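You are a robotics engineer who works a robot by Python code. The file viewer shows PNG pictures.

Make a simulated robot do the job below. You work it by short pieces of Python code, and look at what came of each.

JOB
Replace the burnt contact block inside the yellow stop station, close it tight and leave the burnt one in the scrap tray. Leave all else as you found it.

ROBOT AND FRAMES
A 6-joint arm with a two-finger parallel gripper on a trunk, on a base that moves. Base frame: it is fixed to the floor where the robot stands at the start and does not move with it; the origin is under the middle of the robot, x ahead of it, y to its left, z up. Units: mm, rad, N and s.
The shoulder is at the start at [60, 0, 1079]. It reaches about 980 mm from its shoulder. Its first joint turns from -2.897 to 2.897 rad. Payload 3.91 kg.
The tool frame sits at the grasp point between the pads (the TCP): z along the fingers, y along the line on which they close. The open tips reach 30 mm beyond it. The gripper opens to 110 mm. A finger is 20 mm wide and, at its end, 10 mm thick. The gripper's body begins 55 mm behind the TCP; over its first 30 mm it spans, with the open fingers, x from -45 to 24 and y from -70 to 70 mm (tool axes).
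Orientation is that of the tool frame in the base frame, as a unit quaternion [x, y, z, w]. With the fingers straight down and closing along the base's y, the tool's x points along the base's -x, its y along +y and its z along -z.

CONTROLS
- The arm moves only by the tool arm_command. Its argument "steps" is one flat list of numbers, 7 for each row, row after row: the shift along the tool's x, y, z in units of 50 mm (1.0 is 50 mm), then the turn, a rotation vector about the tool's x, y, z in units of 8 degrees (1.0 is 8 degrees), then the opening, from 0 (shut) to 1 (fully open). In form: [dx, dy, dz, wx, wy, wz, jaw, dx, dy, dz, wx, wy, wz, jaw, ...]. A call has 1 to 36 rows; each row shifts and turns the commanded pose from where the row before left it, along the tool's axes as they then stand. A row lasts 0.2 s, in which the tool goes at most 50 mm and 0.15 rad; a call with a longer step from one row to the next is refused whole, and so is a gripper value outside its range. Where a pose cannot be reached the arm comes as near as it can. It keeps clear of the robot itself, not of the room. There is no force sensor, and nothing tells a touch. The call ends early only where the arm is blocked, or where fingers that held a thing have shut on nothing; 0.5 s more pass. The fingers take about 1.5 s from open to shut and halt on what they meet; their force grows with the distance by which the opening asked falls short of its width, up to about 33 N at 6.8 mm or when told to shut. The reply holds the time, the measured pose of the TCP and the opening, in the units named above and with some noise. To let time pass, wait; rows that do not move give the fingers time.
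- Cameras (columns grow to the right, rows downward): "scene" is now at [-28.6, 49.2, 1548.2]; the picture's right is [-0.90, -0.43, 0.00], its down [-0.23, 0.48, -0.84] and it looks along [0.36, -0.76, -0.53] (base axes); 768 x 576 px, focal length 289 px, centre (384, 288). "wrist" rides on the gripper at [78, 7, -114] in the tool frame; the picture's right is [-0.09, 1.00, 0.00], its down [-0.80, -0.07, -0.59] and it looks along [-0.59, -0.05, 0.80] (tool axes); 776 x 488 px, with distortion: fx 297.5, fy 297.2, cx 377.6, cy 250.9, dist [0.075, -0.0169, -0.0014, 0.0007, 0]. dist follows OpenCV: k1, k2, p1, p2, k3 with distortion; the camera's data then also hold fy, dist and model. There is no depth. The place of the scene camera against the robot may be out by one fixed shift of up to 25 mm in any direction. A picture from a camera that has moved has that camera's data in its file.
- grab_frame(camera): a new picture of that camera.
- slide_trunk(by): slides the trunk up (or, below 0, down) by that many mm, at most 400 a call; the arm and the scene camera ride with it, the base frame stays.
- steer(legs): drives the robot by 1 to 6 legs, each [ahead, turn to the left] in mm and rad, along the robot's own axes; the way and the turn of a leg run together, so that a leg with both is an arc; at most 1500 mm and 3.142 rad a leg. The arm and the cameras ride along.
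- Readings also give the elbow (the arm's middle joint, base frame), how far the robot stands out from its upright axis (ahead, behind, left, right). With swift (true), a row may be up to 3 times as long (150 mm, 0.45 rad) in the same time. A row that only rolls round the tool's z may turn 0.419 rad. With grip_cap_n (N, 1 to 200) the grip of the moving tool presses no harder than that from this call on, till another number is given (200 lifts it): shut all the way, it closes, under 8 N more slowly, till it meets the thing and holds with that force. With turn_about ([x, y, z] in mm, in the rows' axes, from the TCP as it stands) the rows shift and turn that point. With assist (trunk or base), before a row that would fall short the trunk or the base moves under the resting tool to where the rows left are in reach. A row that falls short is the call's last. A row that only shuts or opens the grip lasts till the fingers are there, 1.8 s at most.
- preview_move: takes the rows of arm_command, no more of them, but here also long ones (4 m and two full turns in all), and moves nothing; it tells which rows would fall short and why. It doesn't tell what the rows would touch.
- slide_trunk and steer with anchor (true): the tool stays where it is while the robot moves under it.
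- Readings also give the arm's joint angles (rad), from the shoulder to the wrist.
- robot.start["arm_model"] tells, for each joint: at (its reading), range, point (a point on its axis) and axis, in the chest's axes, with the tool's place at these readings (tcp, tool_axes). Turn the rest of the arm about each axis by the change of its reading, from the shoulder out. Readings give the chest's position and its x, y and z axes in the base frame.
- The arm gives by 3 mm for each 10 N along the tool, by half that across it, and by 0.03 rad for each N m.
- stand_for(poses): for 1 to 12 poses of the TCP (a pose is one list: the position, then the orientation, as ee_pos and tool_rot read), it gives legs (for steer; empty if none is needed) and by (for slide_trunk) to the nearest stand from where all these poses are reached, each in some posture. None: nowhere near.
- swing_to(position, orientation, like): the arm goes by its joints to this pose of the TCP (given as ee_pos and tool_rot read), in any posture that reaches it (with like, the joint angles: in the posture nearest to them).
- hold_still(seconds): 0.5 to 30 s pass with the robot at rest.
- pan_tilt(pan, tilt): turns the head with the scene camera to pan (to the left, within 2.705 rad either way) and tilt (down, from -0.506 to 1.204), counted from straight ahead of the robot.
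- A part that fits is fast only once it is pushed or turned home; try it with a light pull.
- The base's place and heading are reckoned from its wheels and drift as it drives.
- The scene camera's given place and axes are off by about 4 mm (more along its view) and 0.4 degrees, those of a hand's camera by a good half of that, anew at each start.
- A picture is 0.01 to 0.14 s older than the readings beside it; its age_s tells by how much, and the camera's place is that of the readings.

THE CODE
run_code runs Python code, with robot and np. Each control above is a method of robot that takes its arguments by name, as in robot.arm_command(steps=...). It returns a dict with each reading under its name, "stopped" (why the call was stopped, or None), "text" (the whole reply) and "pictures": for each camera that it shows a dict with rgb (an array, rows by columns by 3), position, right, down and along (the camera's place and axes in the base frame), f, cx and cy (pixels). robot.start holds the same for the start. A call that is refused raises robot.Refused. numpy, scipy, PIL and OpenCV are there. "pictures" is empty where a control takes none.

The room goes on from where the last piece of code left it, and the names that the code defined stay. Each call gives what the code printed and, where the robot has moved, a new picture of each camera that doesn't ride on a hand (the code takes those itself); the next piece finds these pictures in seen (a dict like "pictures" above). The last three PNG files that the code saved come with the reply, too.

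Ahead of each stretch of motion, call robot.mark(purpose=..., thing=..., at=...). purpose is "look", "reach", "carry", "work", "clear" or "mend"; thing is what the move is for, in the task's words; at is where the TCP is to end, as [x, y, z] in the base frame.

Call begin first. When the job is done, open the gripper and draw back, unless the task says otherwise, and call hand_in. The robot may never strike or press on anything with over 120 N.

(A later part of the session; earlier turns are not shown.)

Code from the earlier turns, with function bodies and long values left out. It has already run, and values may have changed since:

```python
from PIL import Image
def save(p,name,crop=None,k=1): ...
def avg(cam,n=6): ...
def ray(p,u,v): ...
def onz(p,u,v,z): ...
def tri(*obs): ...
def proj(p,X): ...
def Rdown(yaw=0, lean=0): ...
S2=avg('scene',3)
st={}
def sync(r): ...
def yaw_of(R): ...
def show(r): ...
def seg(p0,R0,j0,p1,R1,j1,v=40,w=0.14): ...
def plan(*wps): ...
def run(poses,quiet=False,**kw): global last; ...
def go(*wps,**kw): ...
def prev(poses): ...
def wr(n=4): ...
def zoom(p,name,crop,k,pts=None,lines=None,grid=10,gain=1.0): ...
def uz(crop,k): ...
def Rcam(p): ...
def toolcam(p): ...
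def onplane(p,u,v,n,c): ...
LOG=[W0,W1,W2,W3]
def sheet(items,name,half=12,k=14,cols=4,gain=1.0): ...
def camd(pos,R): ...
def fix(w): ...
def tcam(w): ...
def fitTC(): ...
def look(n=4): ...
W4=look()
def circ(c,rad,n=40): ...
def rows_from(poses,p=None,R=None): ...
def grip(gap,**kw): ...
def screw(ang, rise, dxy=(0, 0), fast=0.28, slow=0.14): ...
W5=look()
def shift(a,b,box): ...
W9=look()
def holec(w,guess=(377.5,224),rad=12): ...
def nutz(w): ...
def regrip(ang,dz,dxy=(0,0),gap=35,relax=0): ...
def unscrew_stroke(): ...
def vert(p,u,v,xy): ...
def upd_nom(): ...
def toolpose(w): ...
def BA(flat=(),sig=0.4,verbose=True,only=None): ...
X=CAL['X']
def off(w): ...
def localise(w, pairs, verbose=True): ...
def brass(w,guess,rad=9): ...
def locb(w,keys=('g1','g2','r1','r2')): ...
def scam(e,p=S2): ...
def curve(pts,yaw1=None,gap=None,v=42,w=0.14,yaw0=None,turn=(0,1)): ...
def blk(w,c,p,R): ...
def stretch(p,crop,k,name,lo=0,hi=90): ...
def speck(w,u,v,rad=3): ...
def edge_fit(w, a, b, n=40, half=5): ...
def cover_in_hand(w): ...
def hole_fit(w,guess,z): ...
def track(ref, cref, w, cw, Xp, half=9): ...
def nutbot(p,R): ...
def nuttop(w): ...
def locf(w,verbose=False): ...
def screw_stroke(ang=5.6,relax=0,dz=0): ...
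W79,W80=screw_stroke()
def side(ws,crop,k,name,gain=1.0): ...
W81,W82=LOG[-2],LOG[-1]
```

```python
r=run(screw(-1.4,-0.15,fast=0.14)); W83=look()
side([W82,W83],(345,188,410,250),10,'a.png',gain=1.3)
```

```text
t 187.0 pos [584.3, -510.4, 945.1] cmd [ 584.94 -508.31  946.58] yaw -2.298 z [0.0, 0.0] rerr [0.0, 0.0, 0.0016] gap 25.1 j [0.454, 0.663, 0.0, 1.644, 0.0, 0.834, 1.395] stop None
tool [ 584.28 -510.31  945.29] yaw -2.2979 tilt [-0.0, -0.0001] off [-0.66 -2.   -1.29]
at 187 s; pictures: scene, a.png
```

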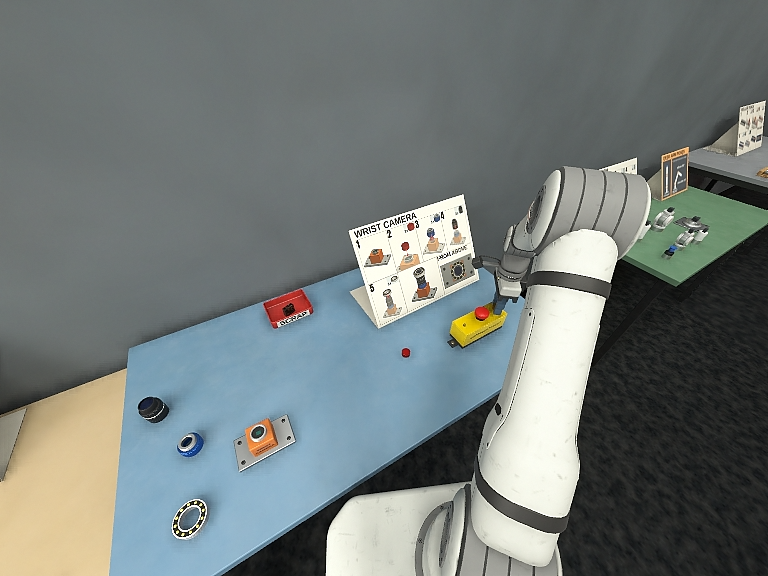

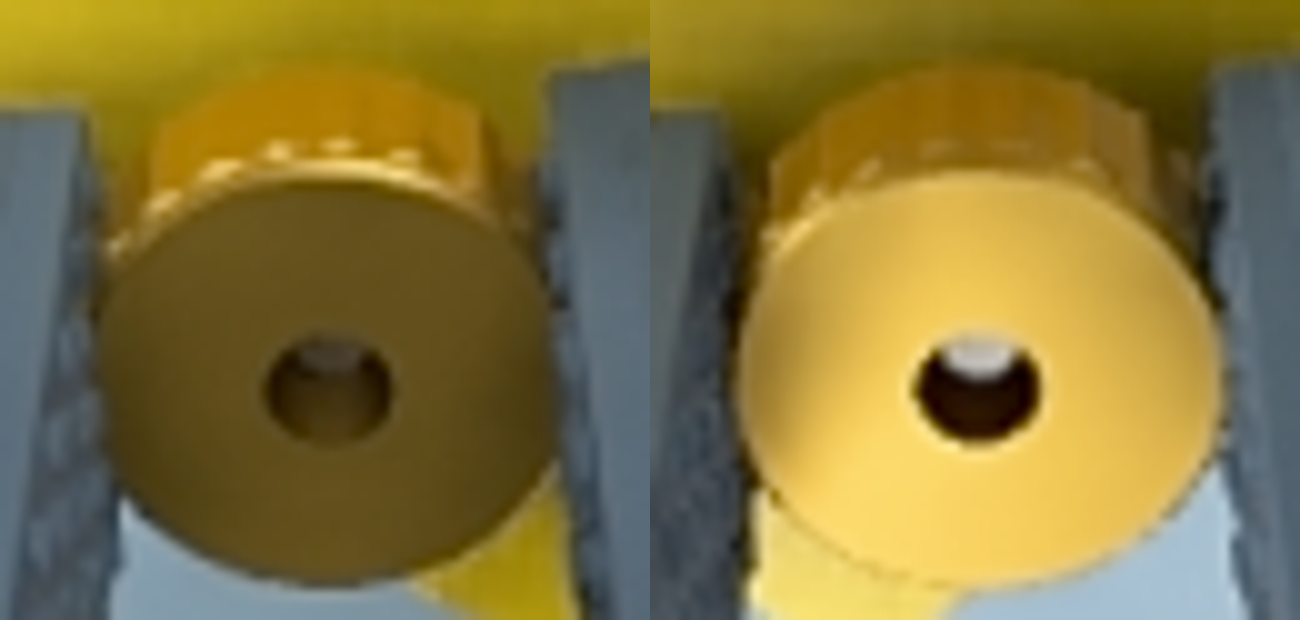

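```python
def knurl(w):
    from scipy.ndimage import map_coordinates
    T=tcam(w); u,v,_=holec(w); c=vert(T,377.4,226.3,[0,0]); g=np.log(w['rgb'].astype(float).mean(2)+5)
    an=np.linspace(-0.85,0.85,171); prof=0
    for dz in (1.8,2.5,3.5,5,6.5,8):
        q=proj(T,np.c_[c[0]+13.0*np.cos(an),c[1]+13.0*np.sin(an),c[2]+dz+0*an]); prof=prof+map_coordinates(g,[q[:,1],q[:,0]],order=3)
    prof=prof-np.polyval(np.polyfit(an,prof,5),an); win=np.hanning(len(an))
    amp={n:abs((prof*win*np.exp(-1j*n*an)).sum()) for n in range(16,36)}; z=(prof*win*np.exp(-1j*24*an)).sum()
    ph=-np.angle(z)/24; y=yaw_of(toolpose(w)[1]); per=2*np.pi/24
    print('n',max(amp,key=amp.get),'amp %.2f'%abs(z),'hand phase %.3f'%(ph%per),'world phase %.3f'%((y-ph)%per))
r=run(screw(-0.39,0,fast=0.14)); W84=look()
r=run(screw(-0.33,0,fast=0.14)); W85=look()
for w in (W4,W5,W81,W82,W83,W84,W85): knurl(w)
side([W83,W84,W85],(345,188,410,250),8,'a.png',gain=1.3)
```

```text
t 188.0 pos [584.7, -510.2, 945.2] cmd [ 584.94 -508.31  946.58] yaw -2.682 z [-0.0024, 0.0015] rerr [0.0015, 0.0024, 0.0083] gap 23.3 j [0.454, 0.665, 0.0, 1.641, 0.0, 0.84, 1.778] stop None
tool [ 585.13 -510.18  945.22] yaw -2.6813 tilt [-0.0031, 0.0028] off [ 0.19 -1.87 -1.36]
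t 188.9 pos [586.4, -510.0, 945.3] cmd [ 584.94 -508.31  946.58] yaw -3.016 z [-0.0001, 0.002] rerr [0.002, 0.0001, 0.0045] gap 25.0 j [0.452, 0.663, 0.0, 1.642, 0.002, 0.836, 2.112] stop None
tool [ 586.48 -509.67  945.57] yaw -3.0145 tilt [0.0002, 0.0022] off [ 1.54 -1.35 -1.01]
n 20 amp 11.97 hand phase 0.212 world phase 0.013
n 22 amp 11.79 hand phase 0.247 world phase 0.242
n 28 amp 7.02 hand phase 0.067 world phase 0.259
n 25 amp 16.55 hand phase 0.135 world phase 0.005
n 23 amp 10.56 hand phase 0.191 world phase 0.129
n 24 amp 16.93 hand phase 0.063 world phase 0.136
n 34 amp 7.08 hand phase 0.255 world phase 0.134
at 189 s; pictures: scene, a.png
```

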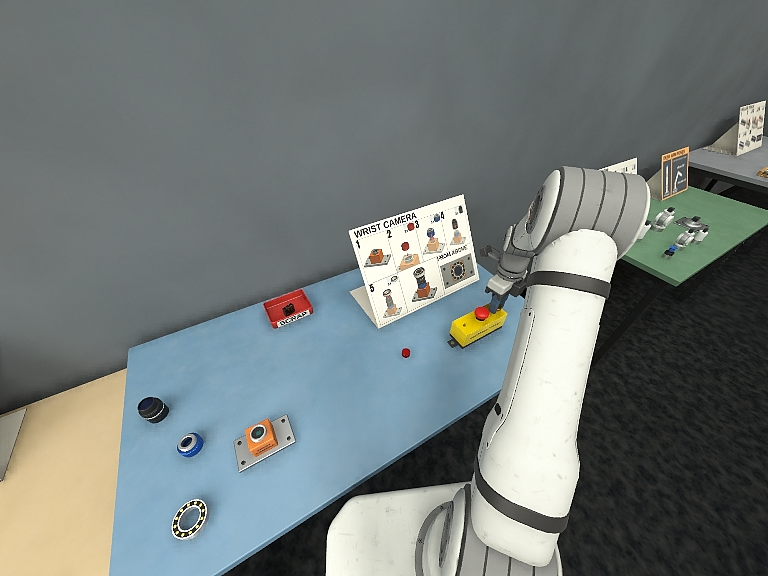

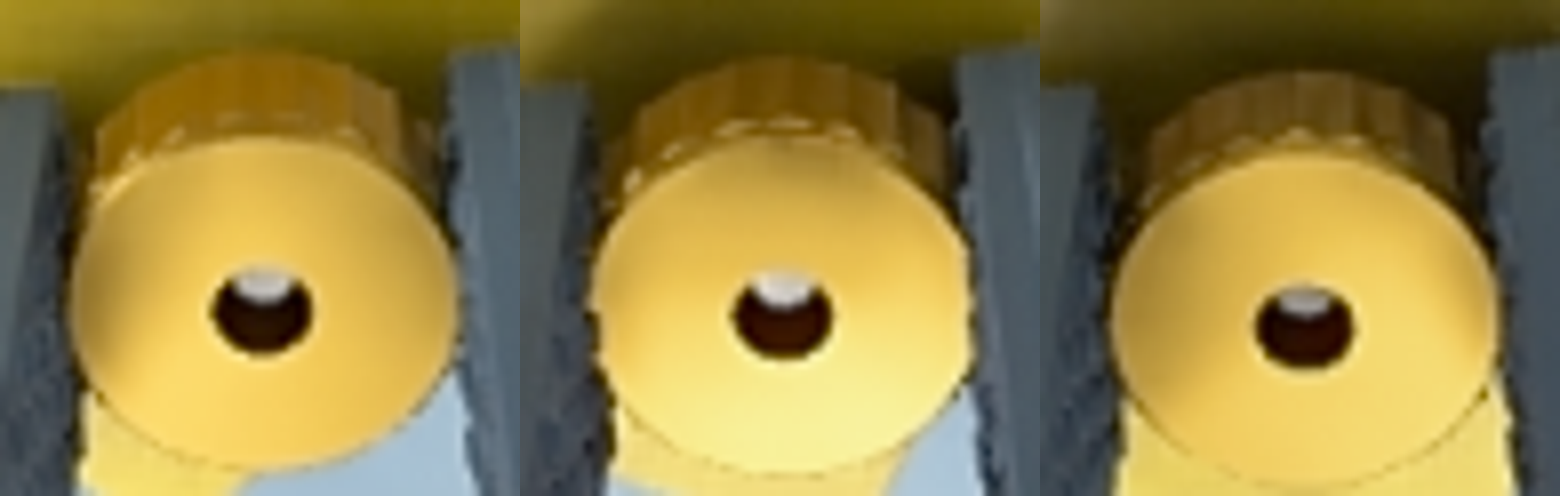

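```python
robot.mark(purpose='clear', thing='yellow stop station', at=[500,-470,1060])
r=grip(37,quiet=True)
r=go(dict(p=st['p']+[0,0,26],v=13),dict(p=[590,-512,992],R=Rdown(-2.6),gap=55))
W86=look(); F86=fix(W86)
r=run(curve([[575,-495,1020],[520,-470,1060]],yaw0=-2.6,yaw1=-0.9,gap=110,v=30))
W87=look(); F87=fix(W87)
zoom(W86,'a.png',(150,60,500,290),4,pts=proj(F86,[X[k] for k in ('A','B','C','D','nut','pin')]),grid=20)
zoom(W87,'b.png',(0,0,776,488),2,pts=proj(F87,[X[k] for k in ('A','B','C','D','nut','pin')]),grid=50)
S7=avg('scene',4)
im=Image.new('RGB',(1440,1600))
for i,S in enumerate((S2,S7)): im.paste(Image.fromarray(S['rgb']).crop((110,280,590,546)).resize((1440,798),Image.BICUBIC),(0,800*i))
im.save('c.png')
```

```text
t 191.1 pos [589.4, -512.6, 992.5] cmd [ 590. -512.  992.] yaw -2.599 z [0.0019, 0.0005] rerr [0.0005, -0.0019, 0.0013] gap 54.8 j [0.45, 0.607, 0.0, 1.597, 0.002, 0.935, 1.7] stop None
tool [ 589.72 -512.3   992.18] yaw -2.5985 tilt [0.002, -0.0002] off [-0.28 -0.3   0.18]
t 194.3 pos [520.1, -472.2, 1058.5] cmd [ 520. -470. 1060.] yaw -0.902 z [-0.0027, 0.0035] rerr [0.0035, 0.0027, -0.0023] gap 109.5 j [0.508, 0.365, 0.0, 1.799, 0.0, 0.981, -0.056] stop None
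tool [ 520.5  -471.99 1058.29] yaw -0.9023 tilt [-0.0024, 0.0027] off [ 0.5  -1.99 -1.71]
at 194 s; pictures: scene, a.png, b.png, c.png
```

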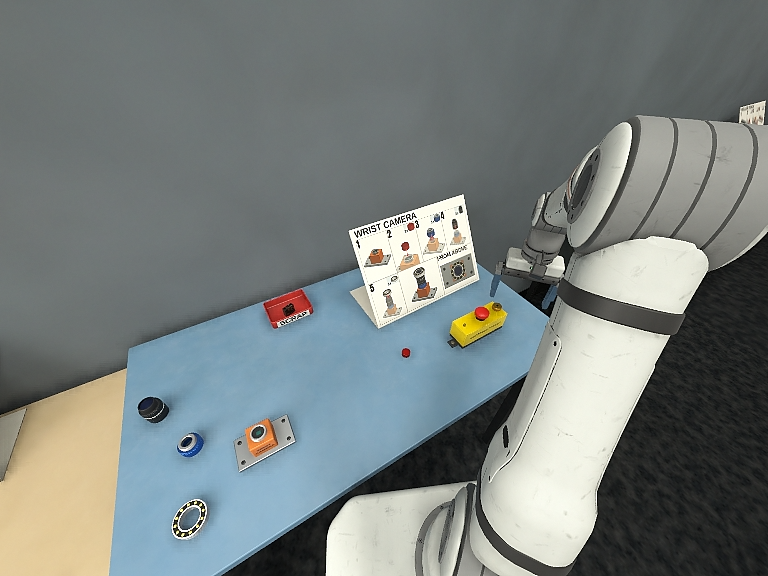

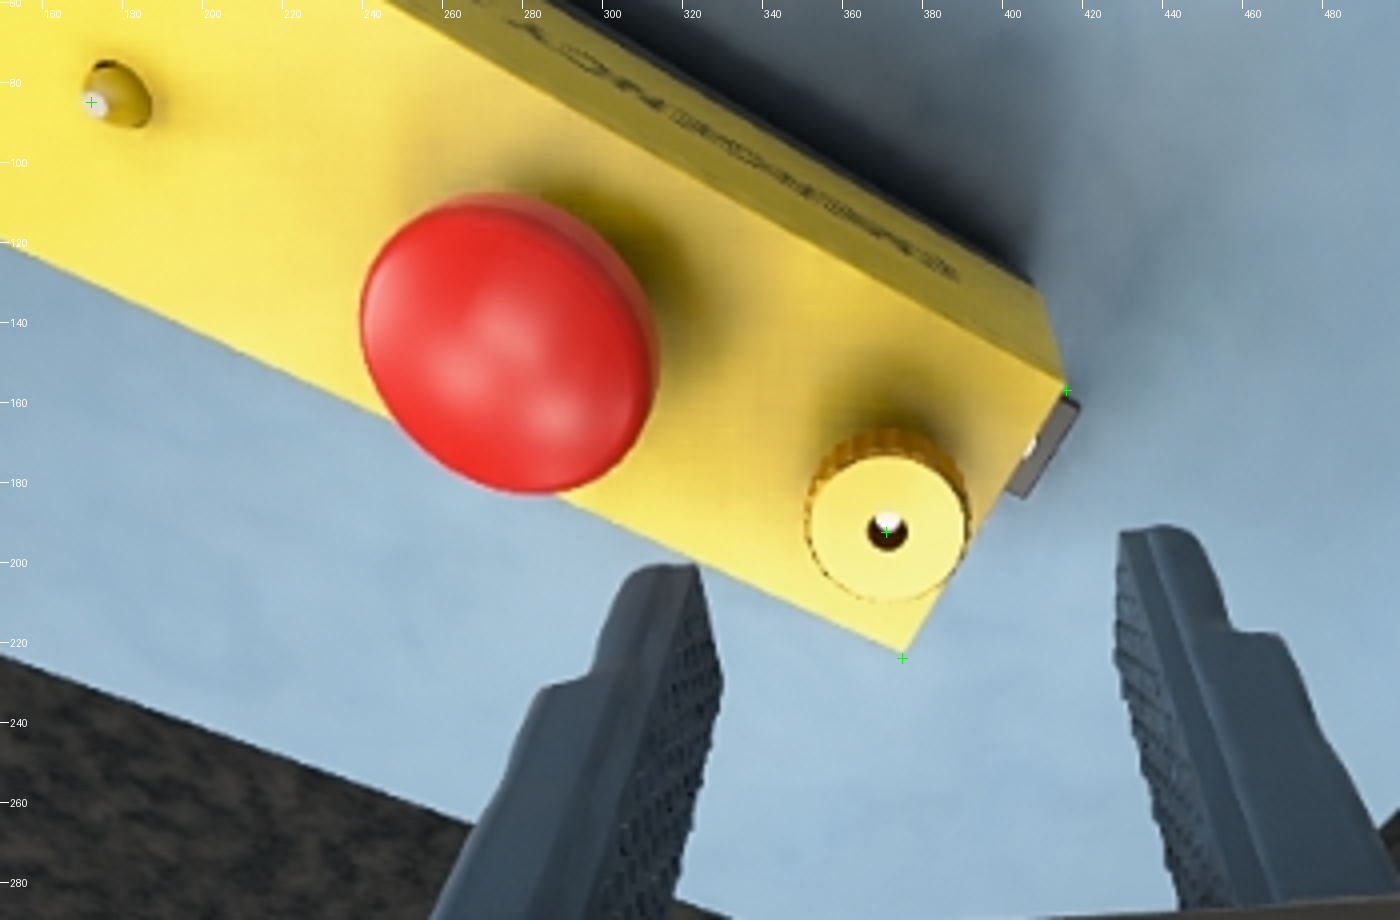

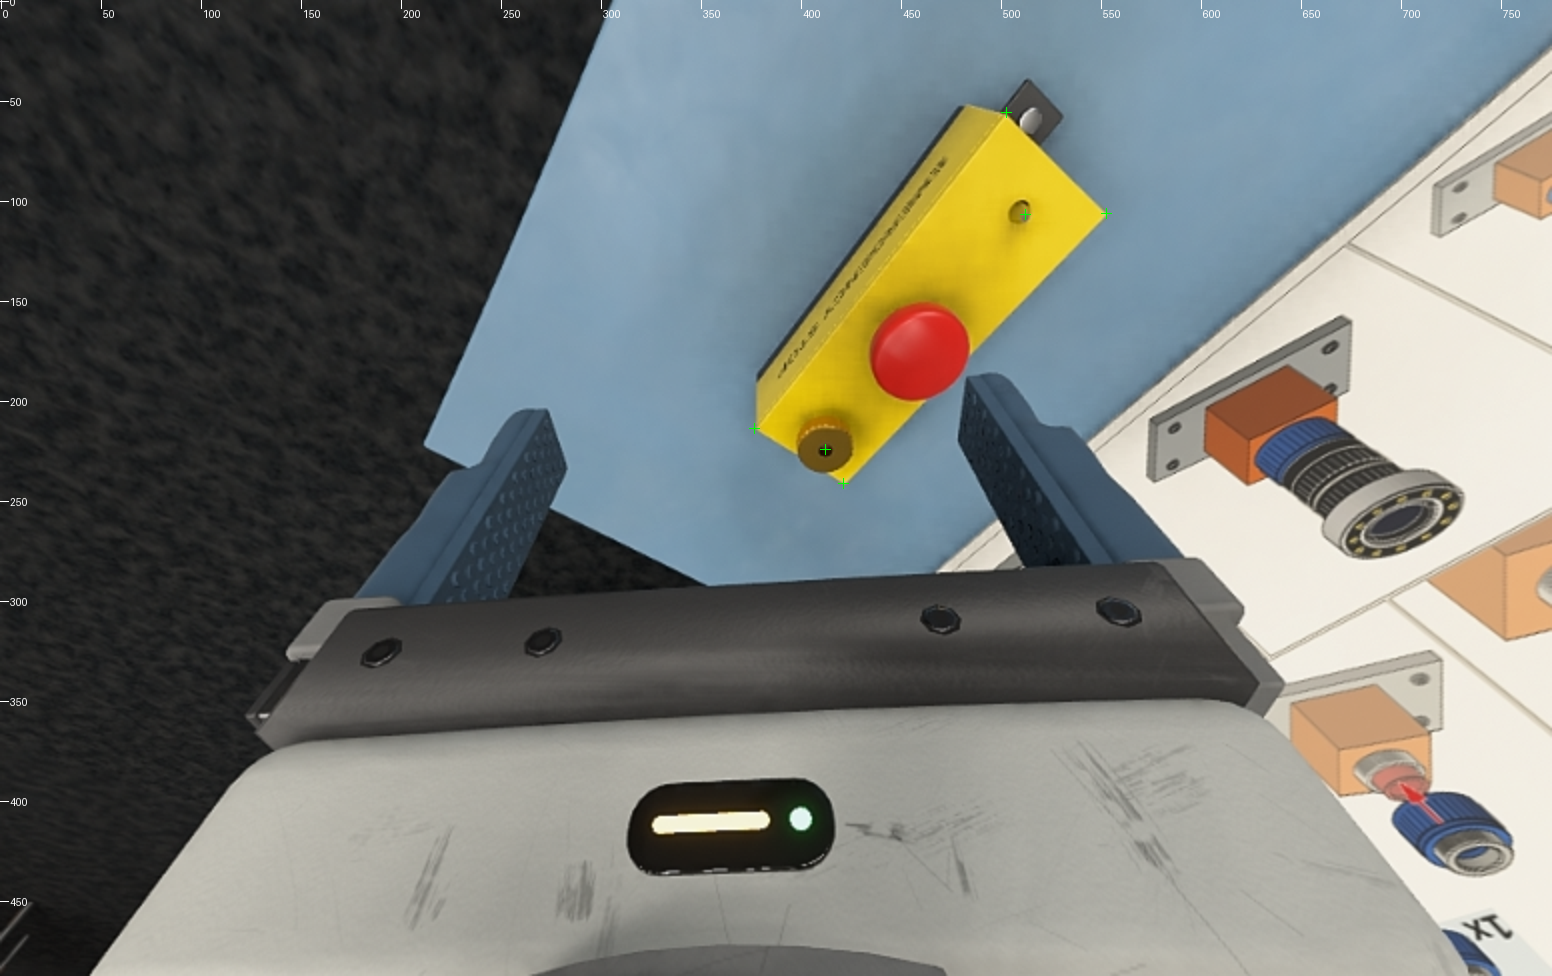

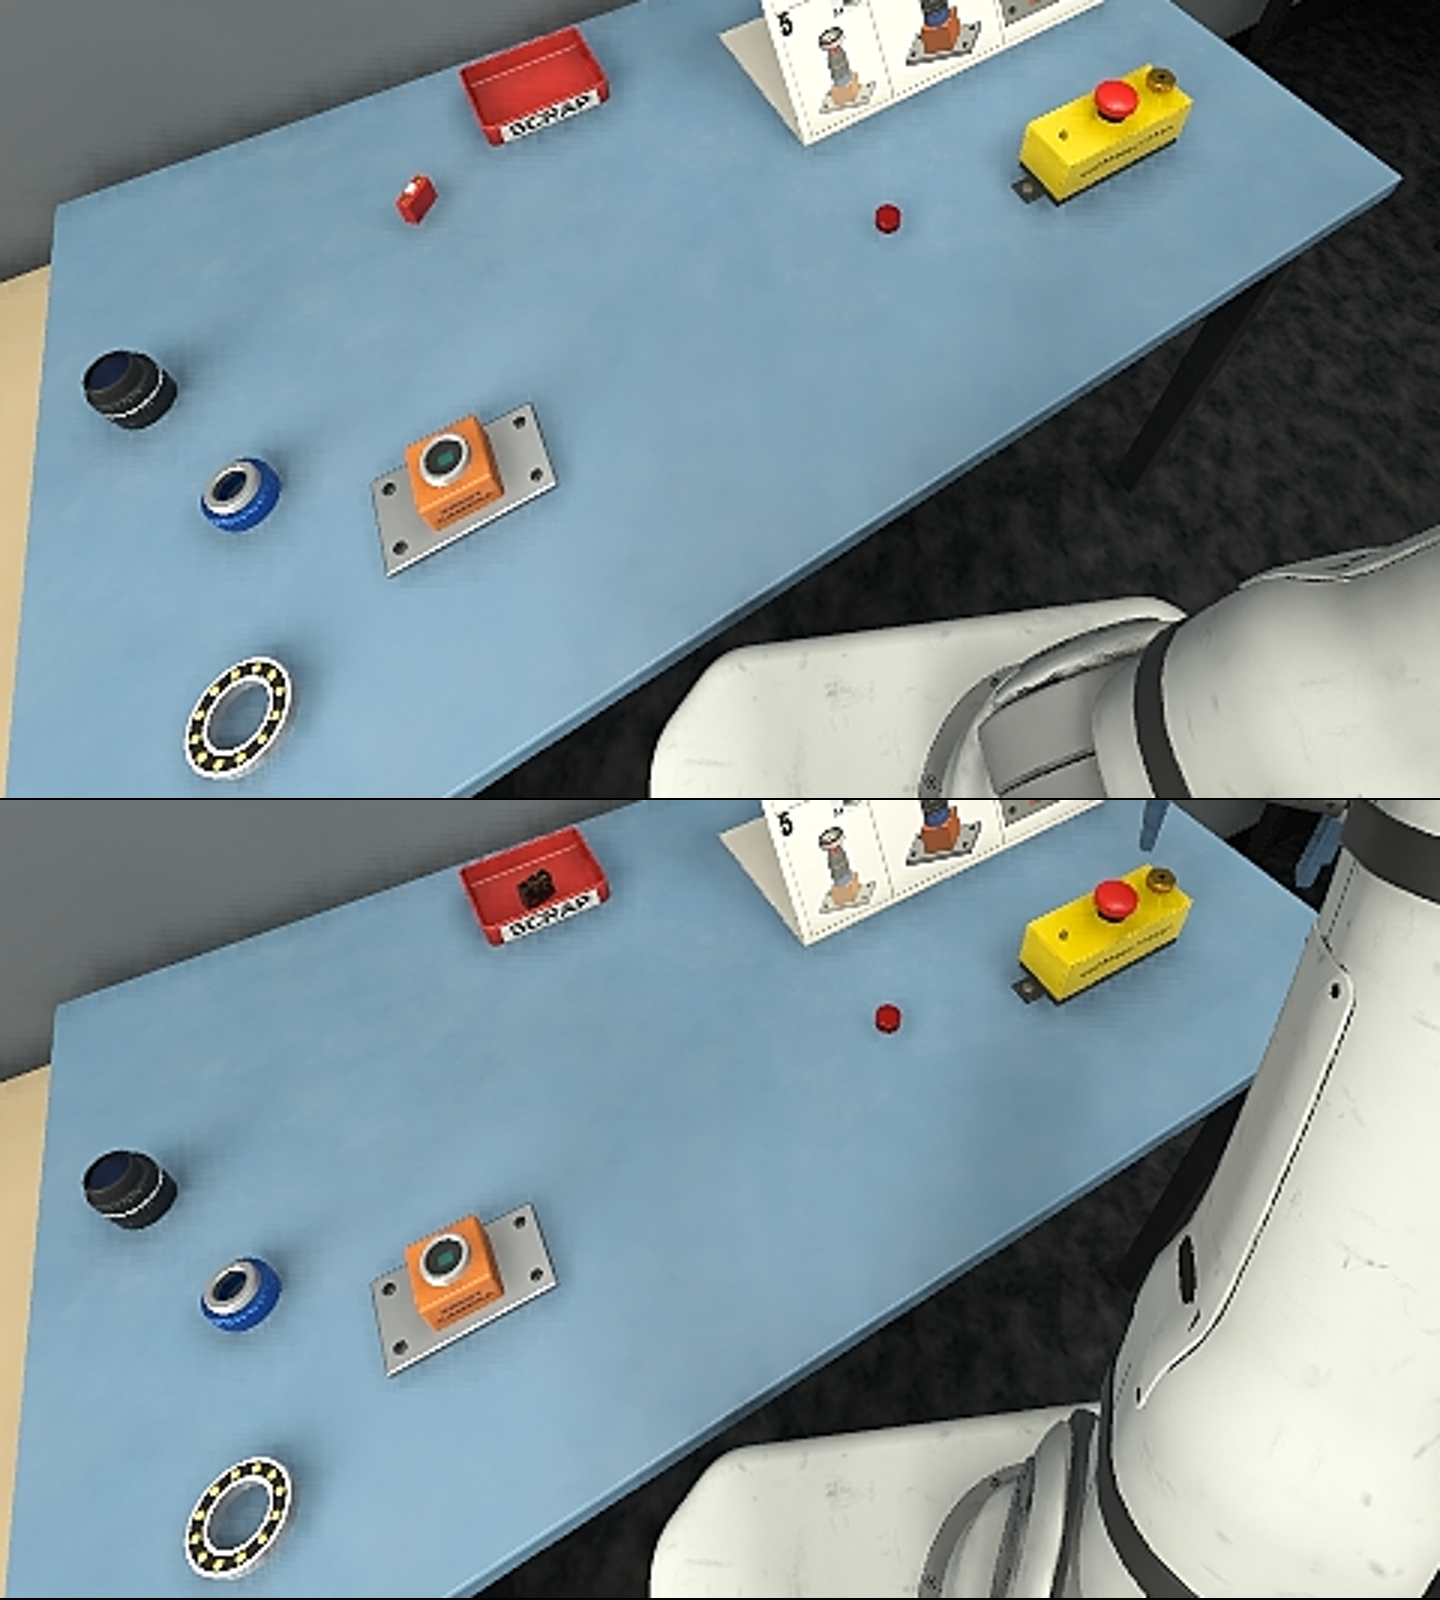

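Request:
hand_in()

```text
Handed in.
```

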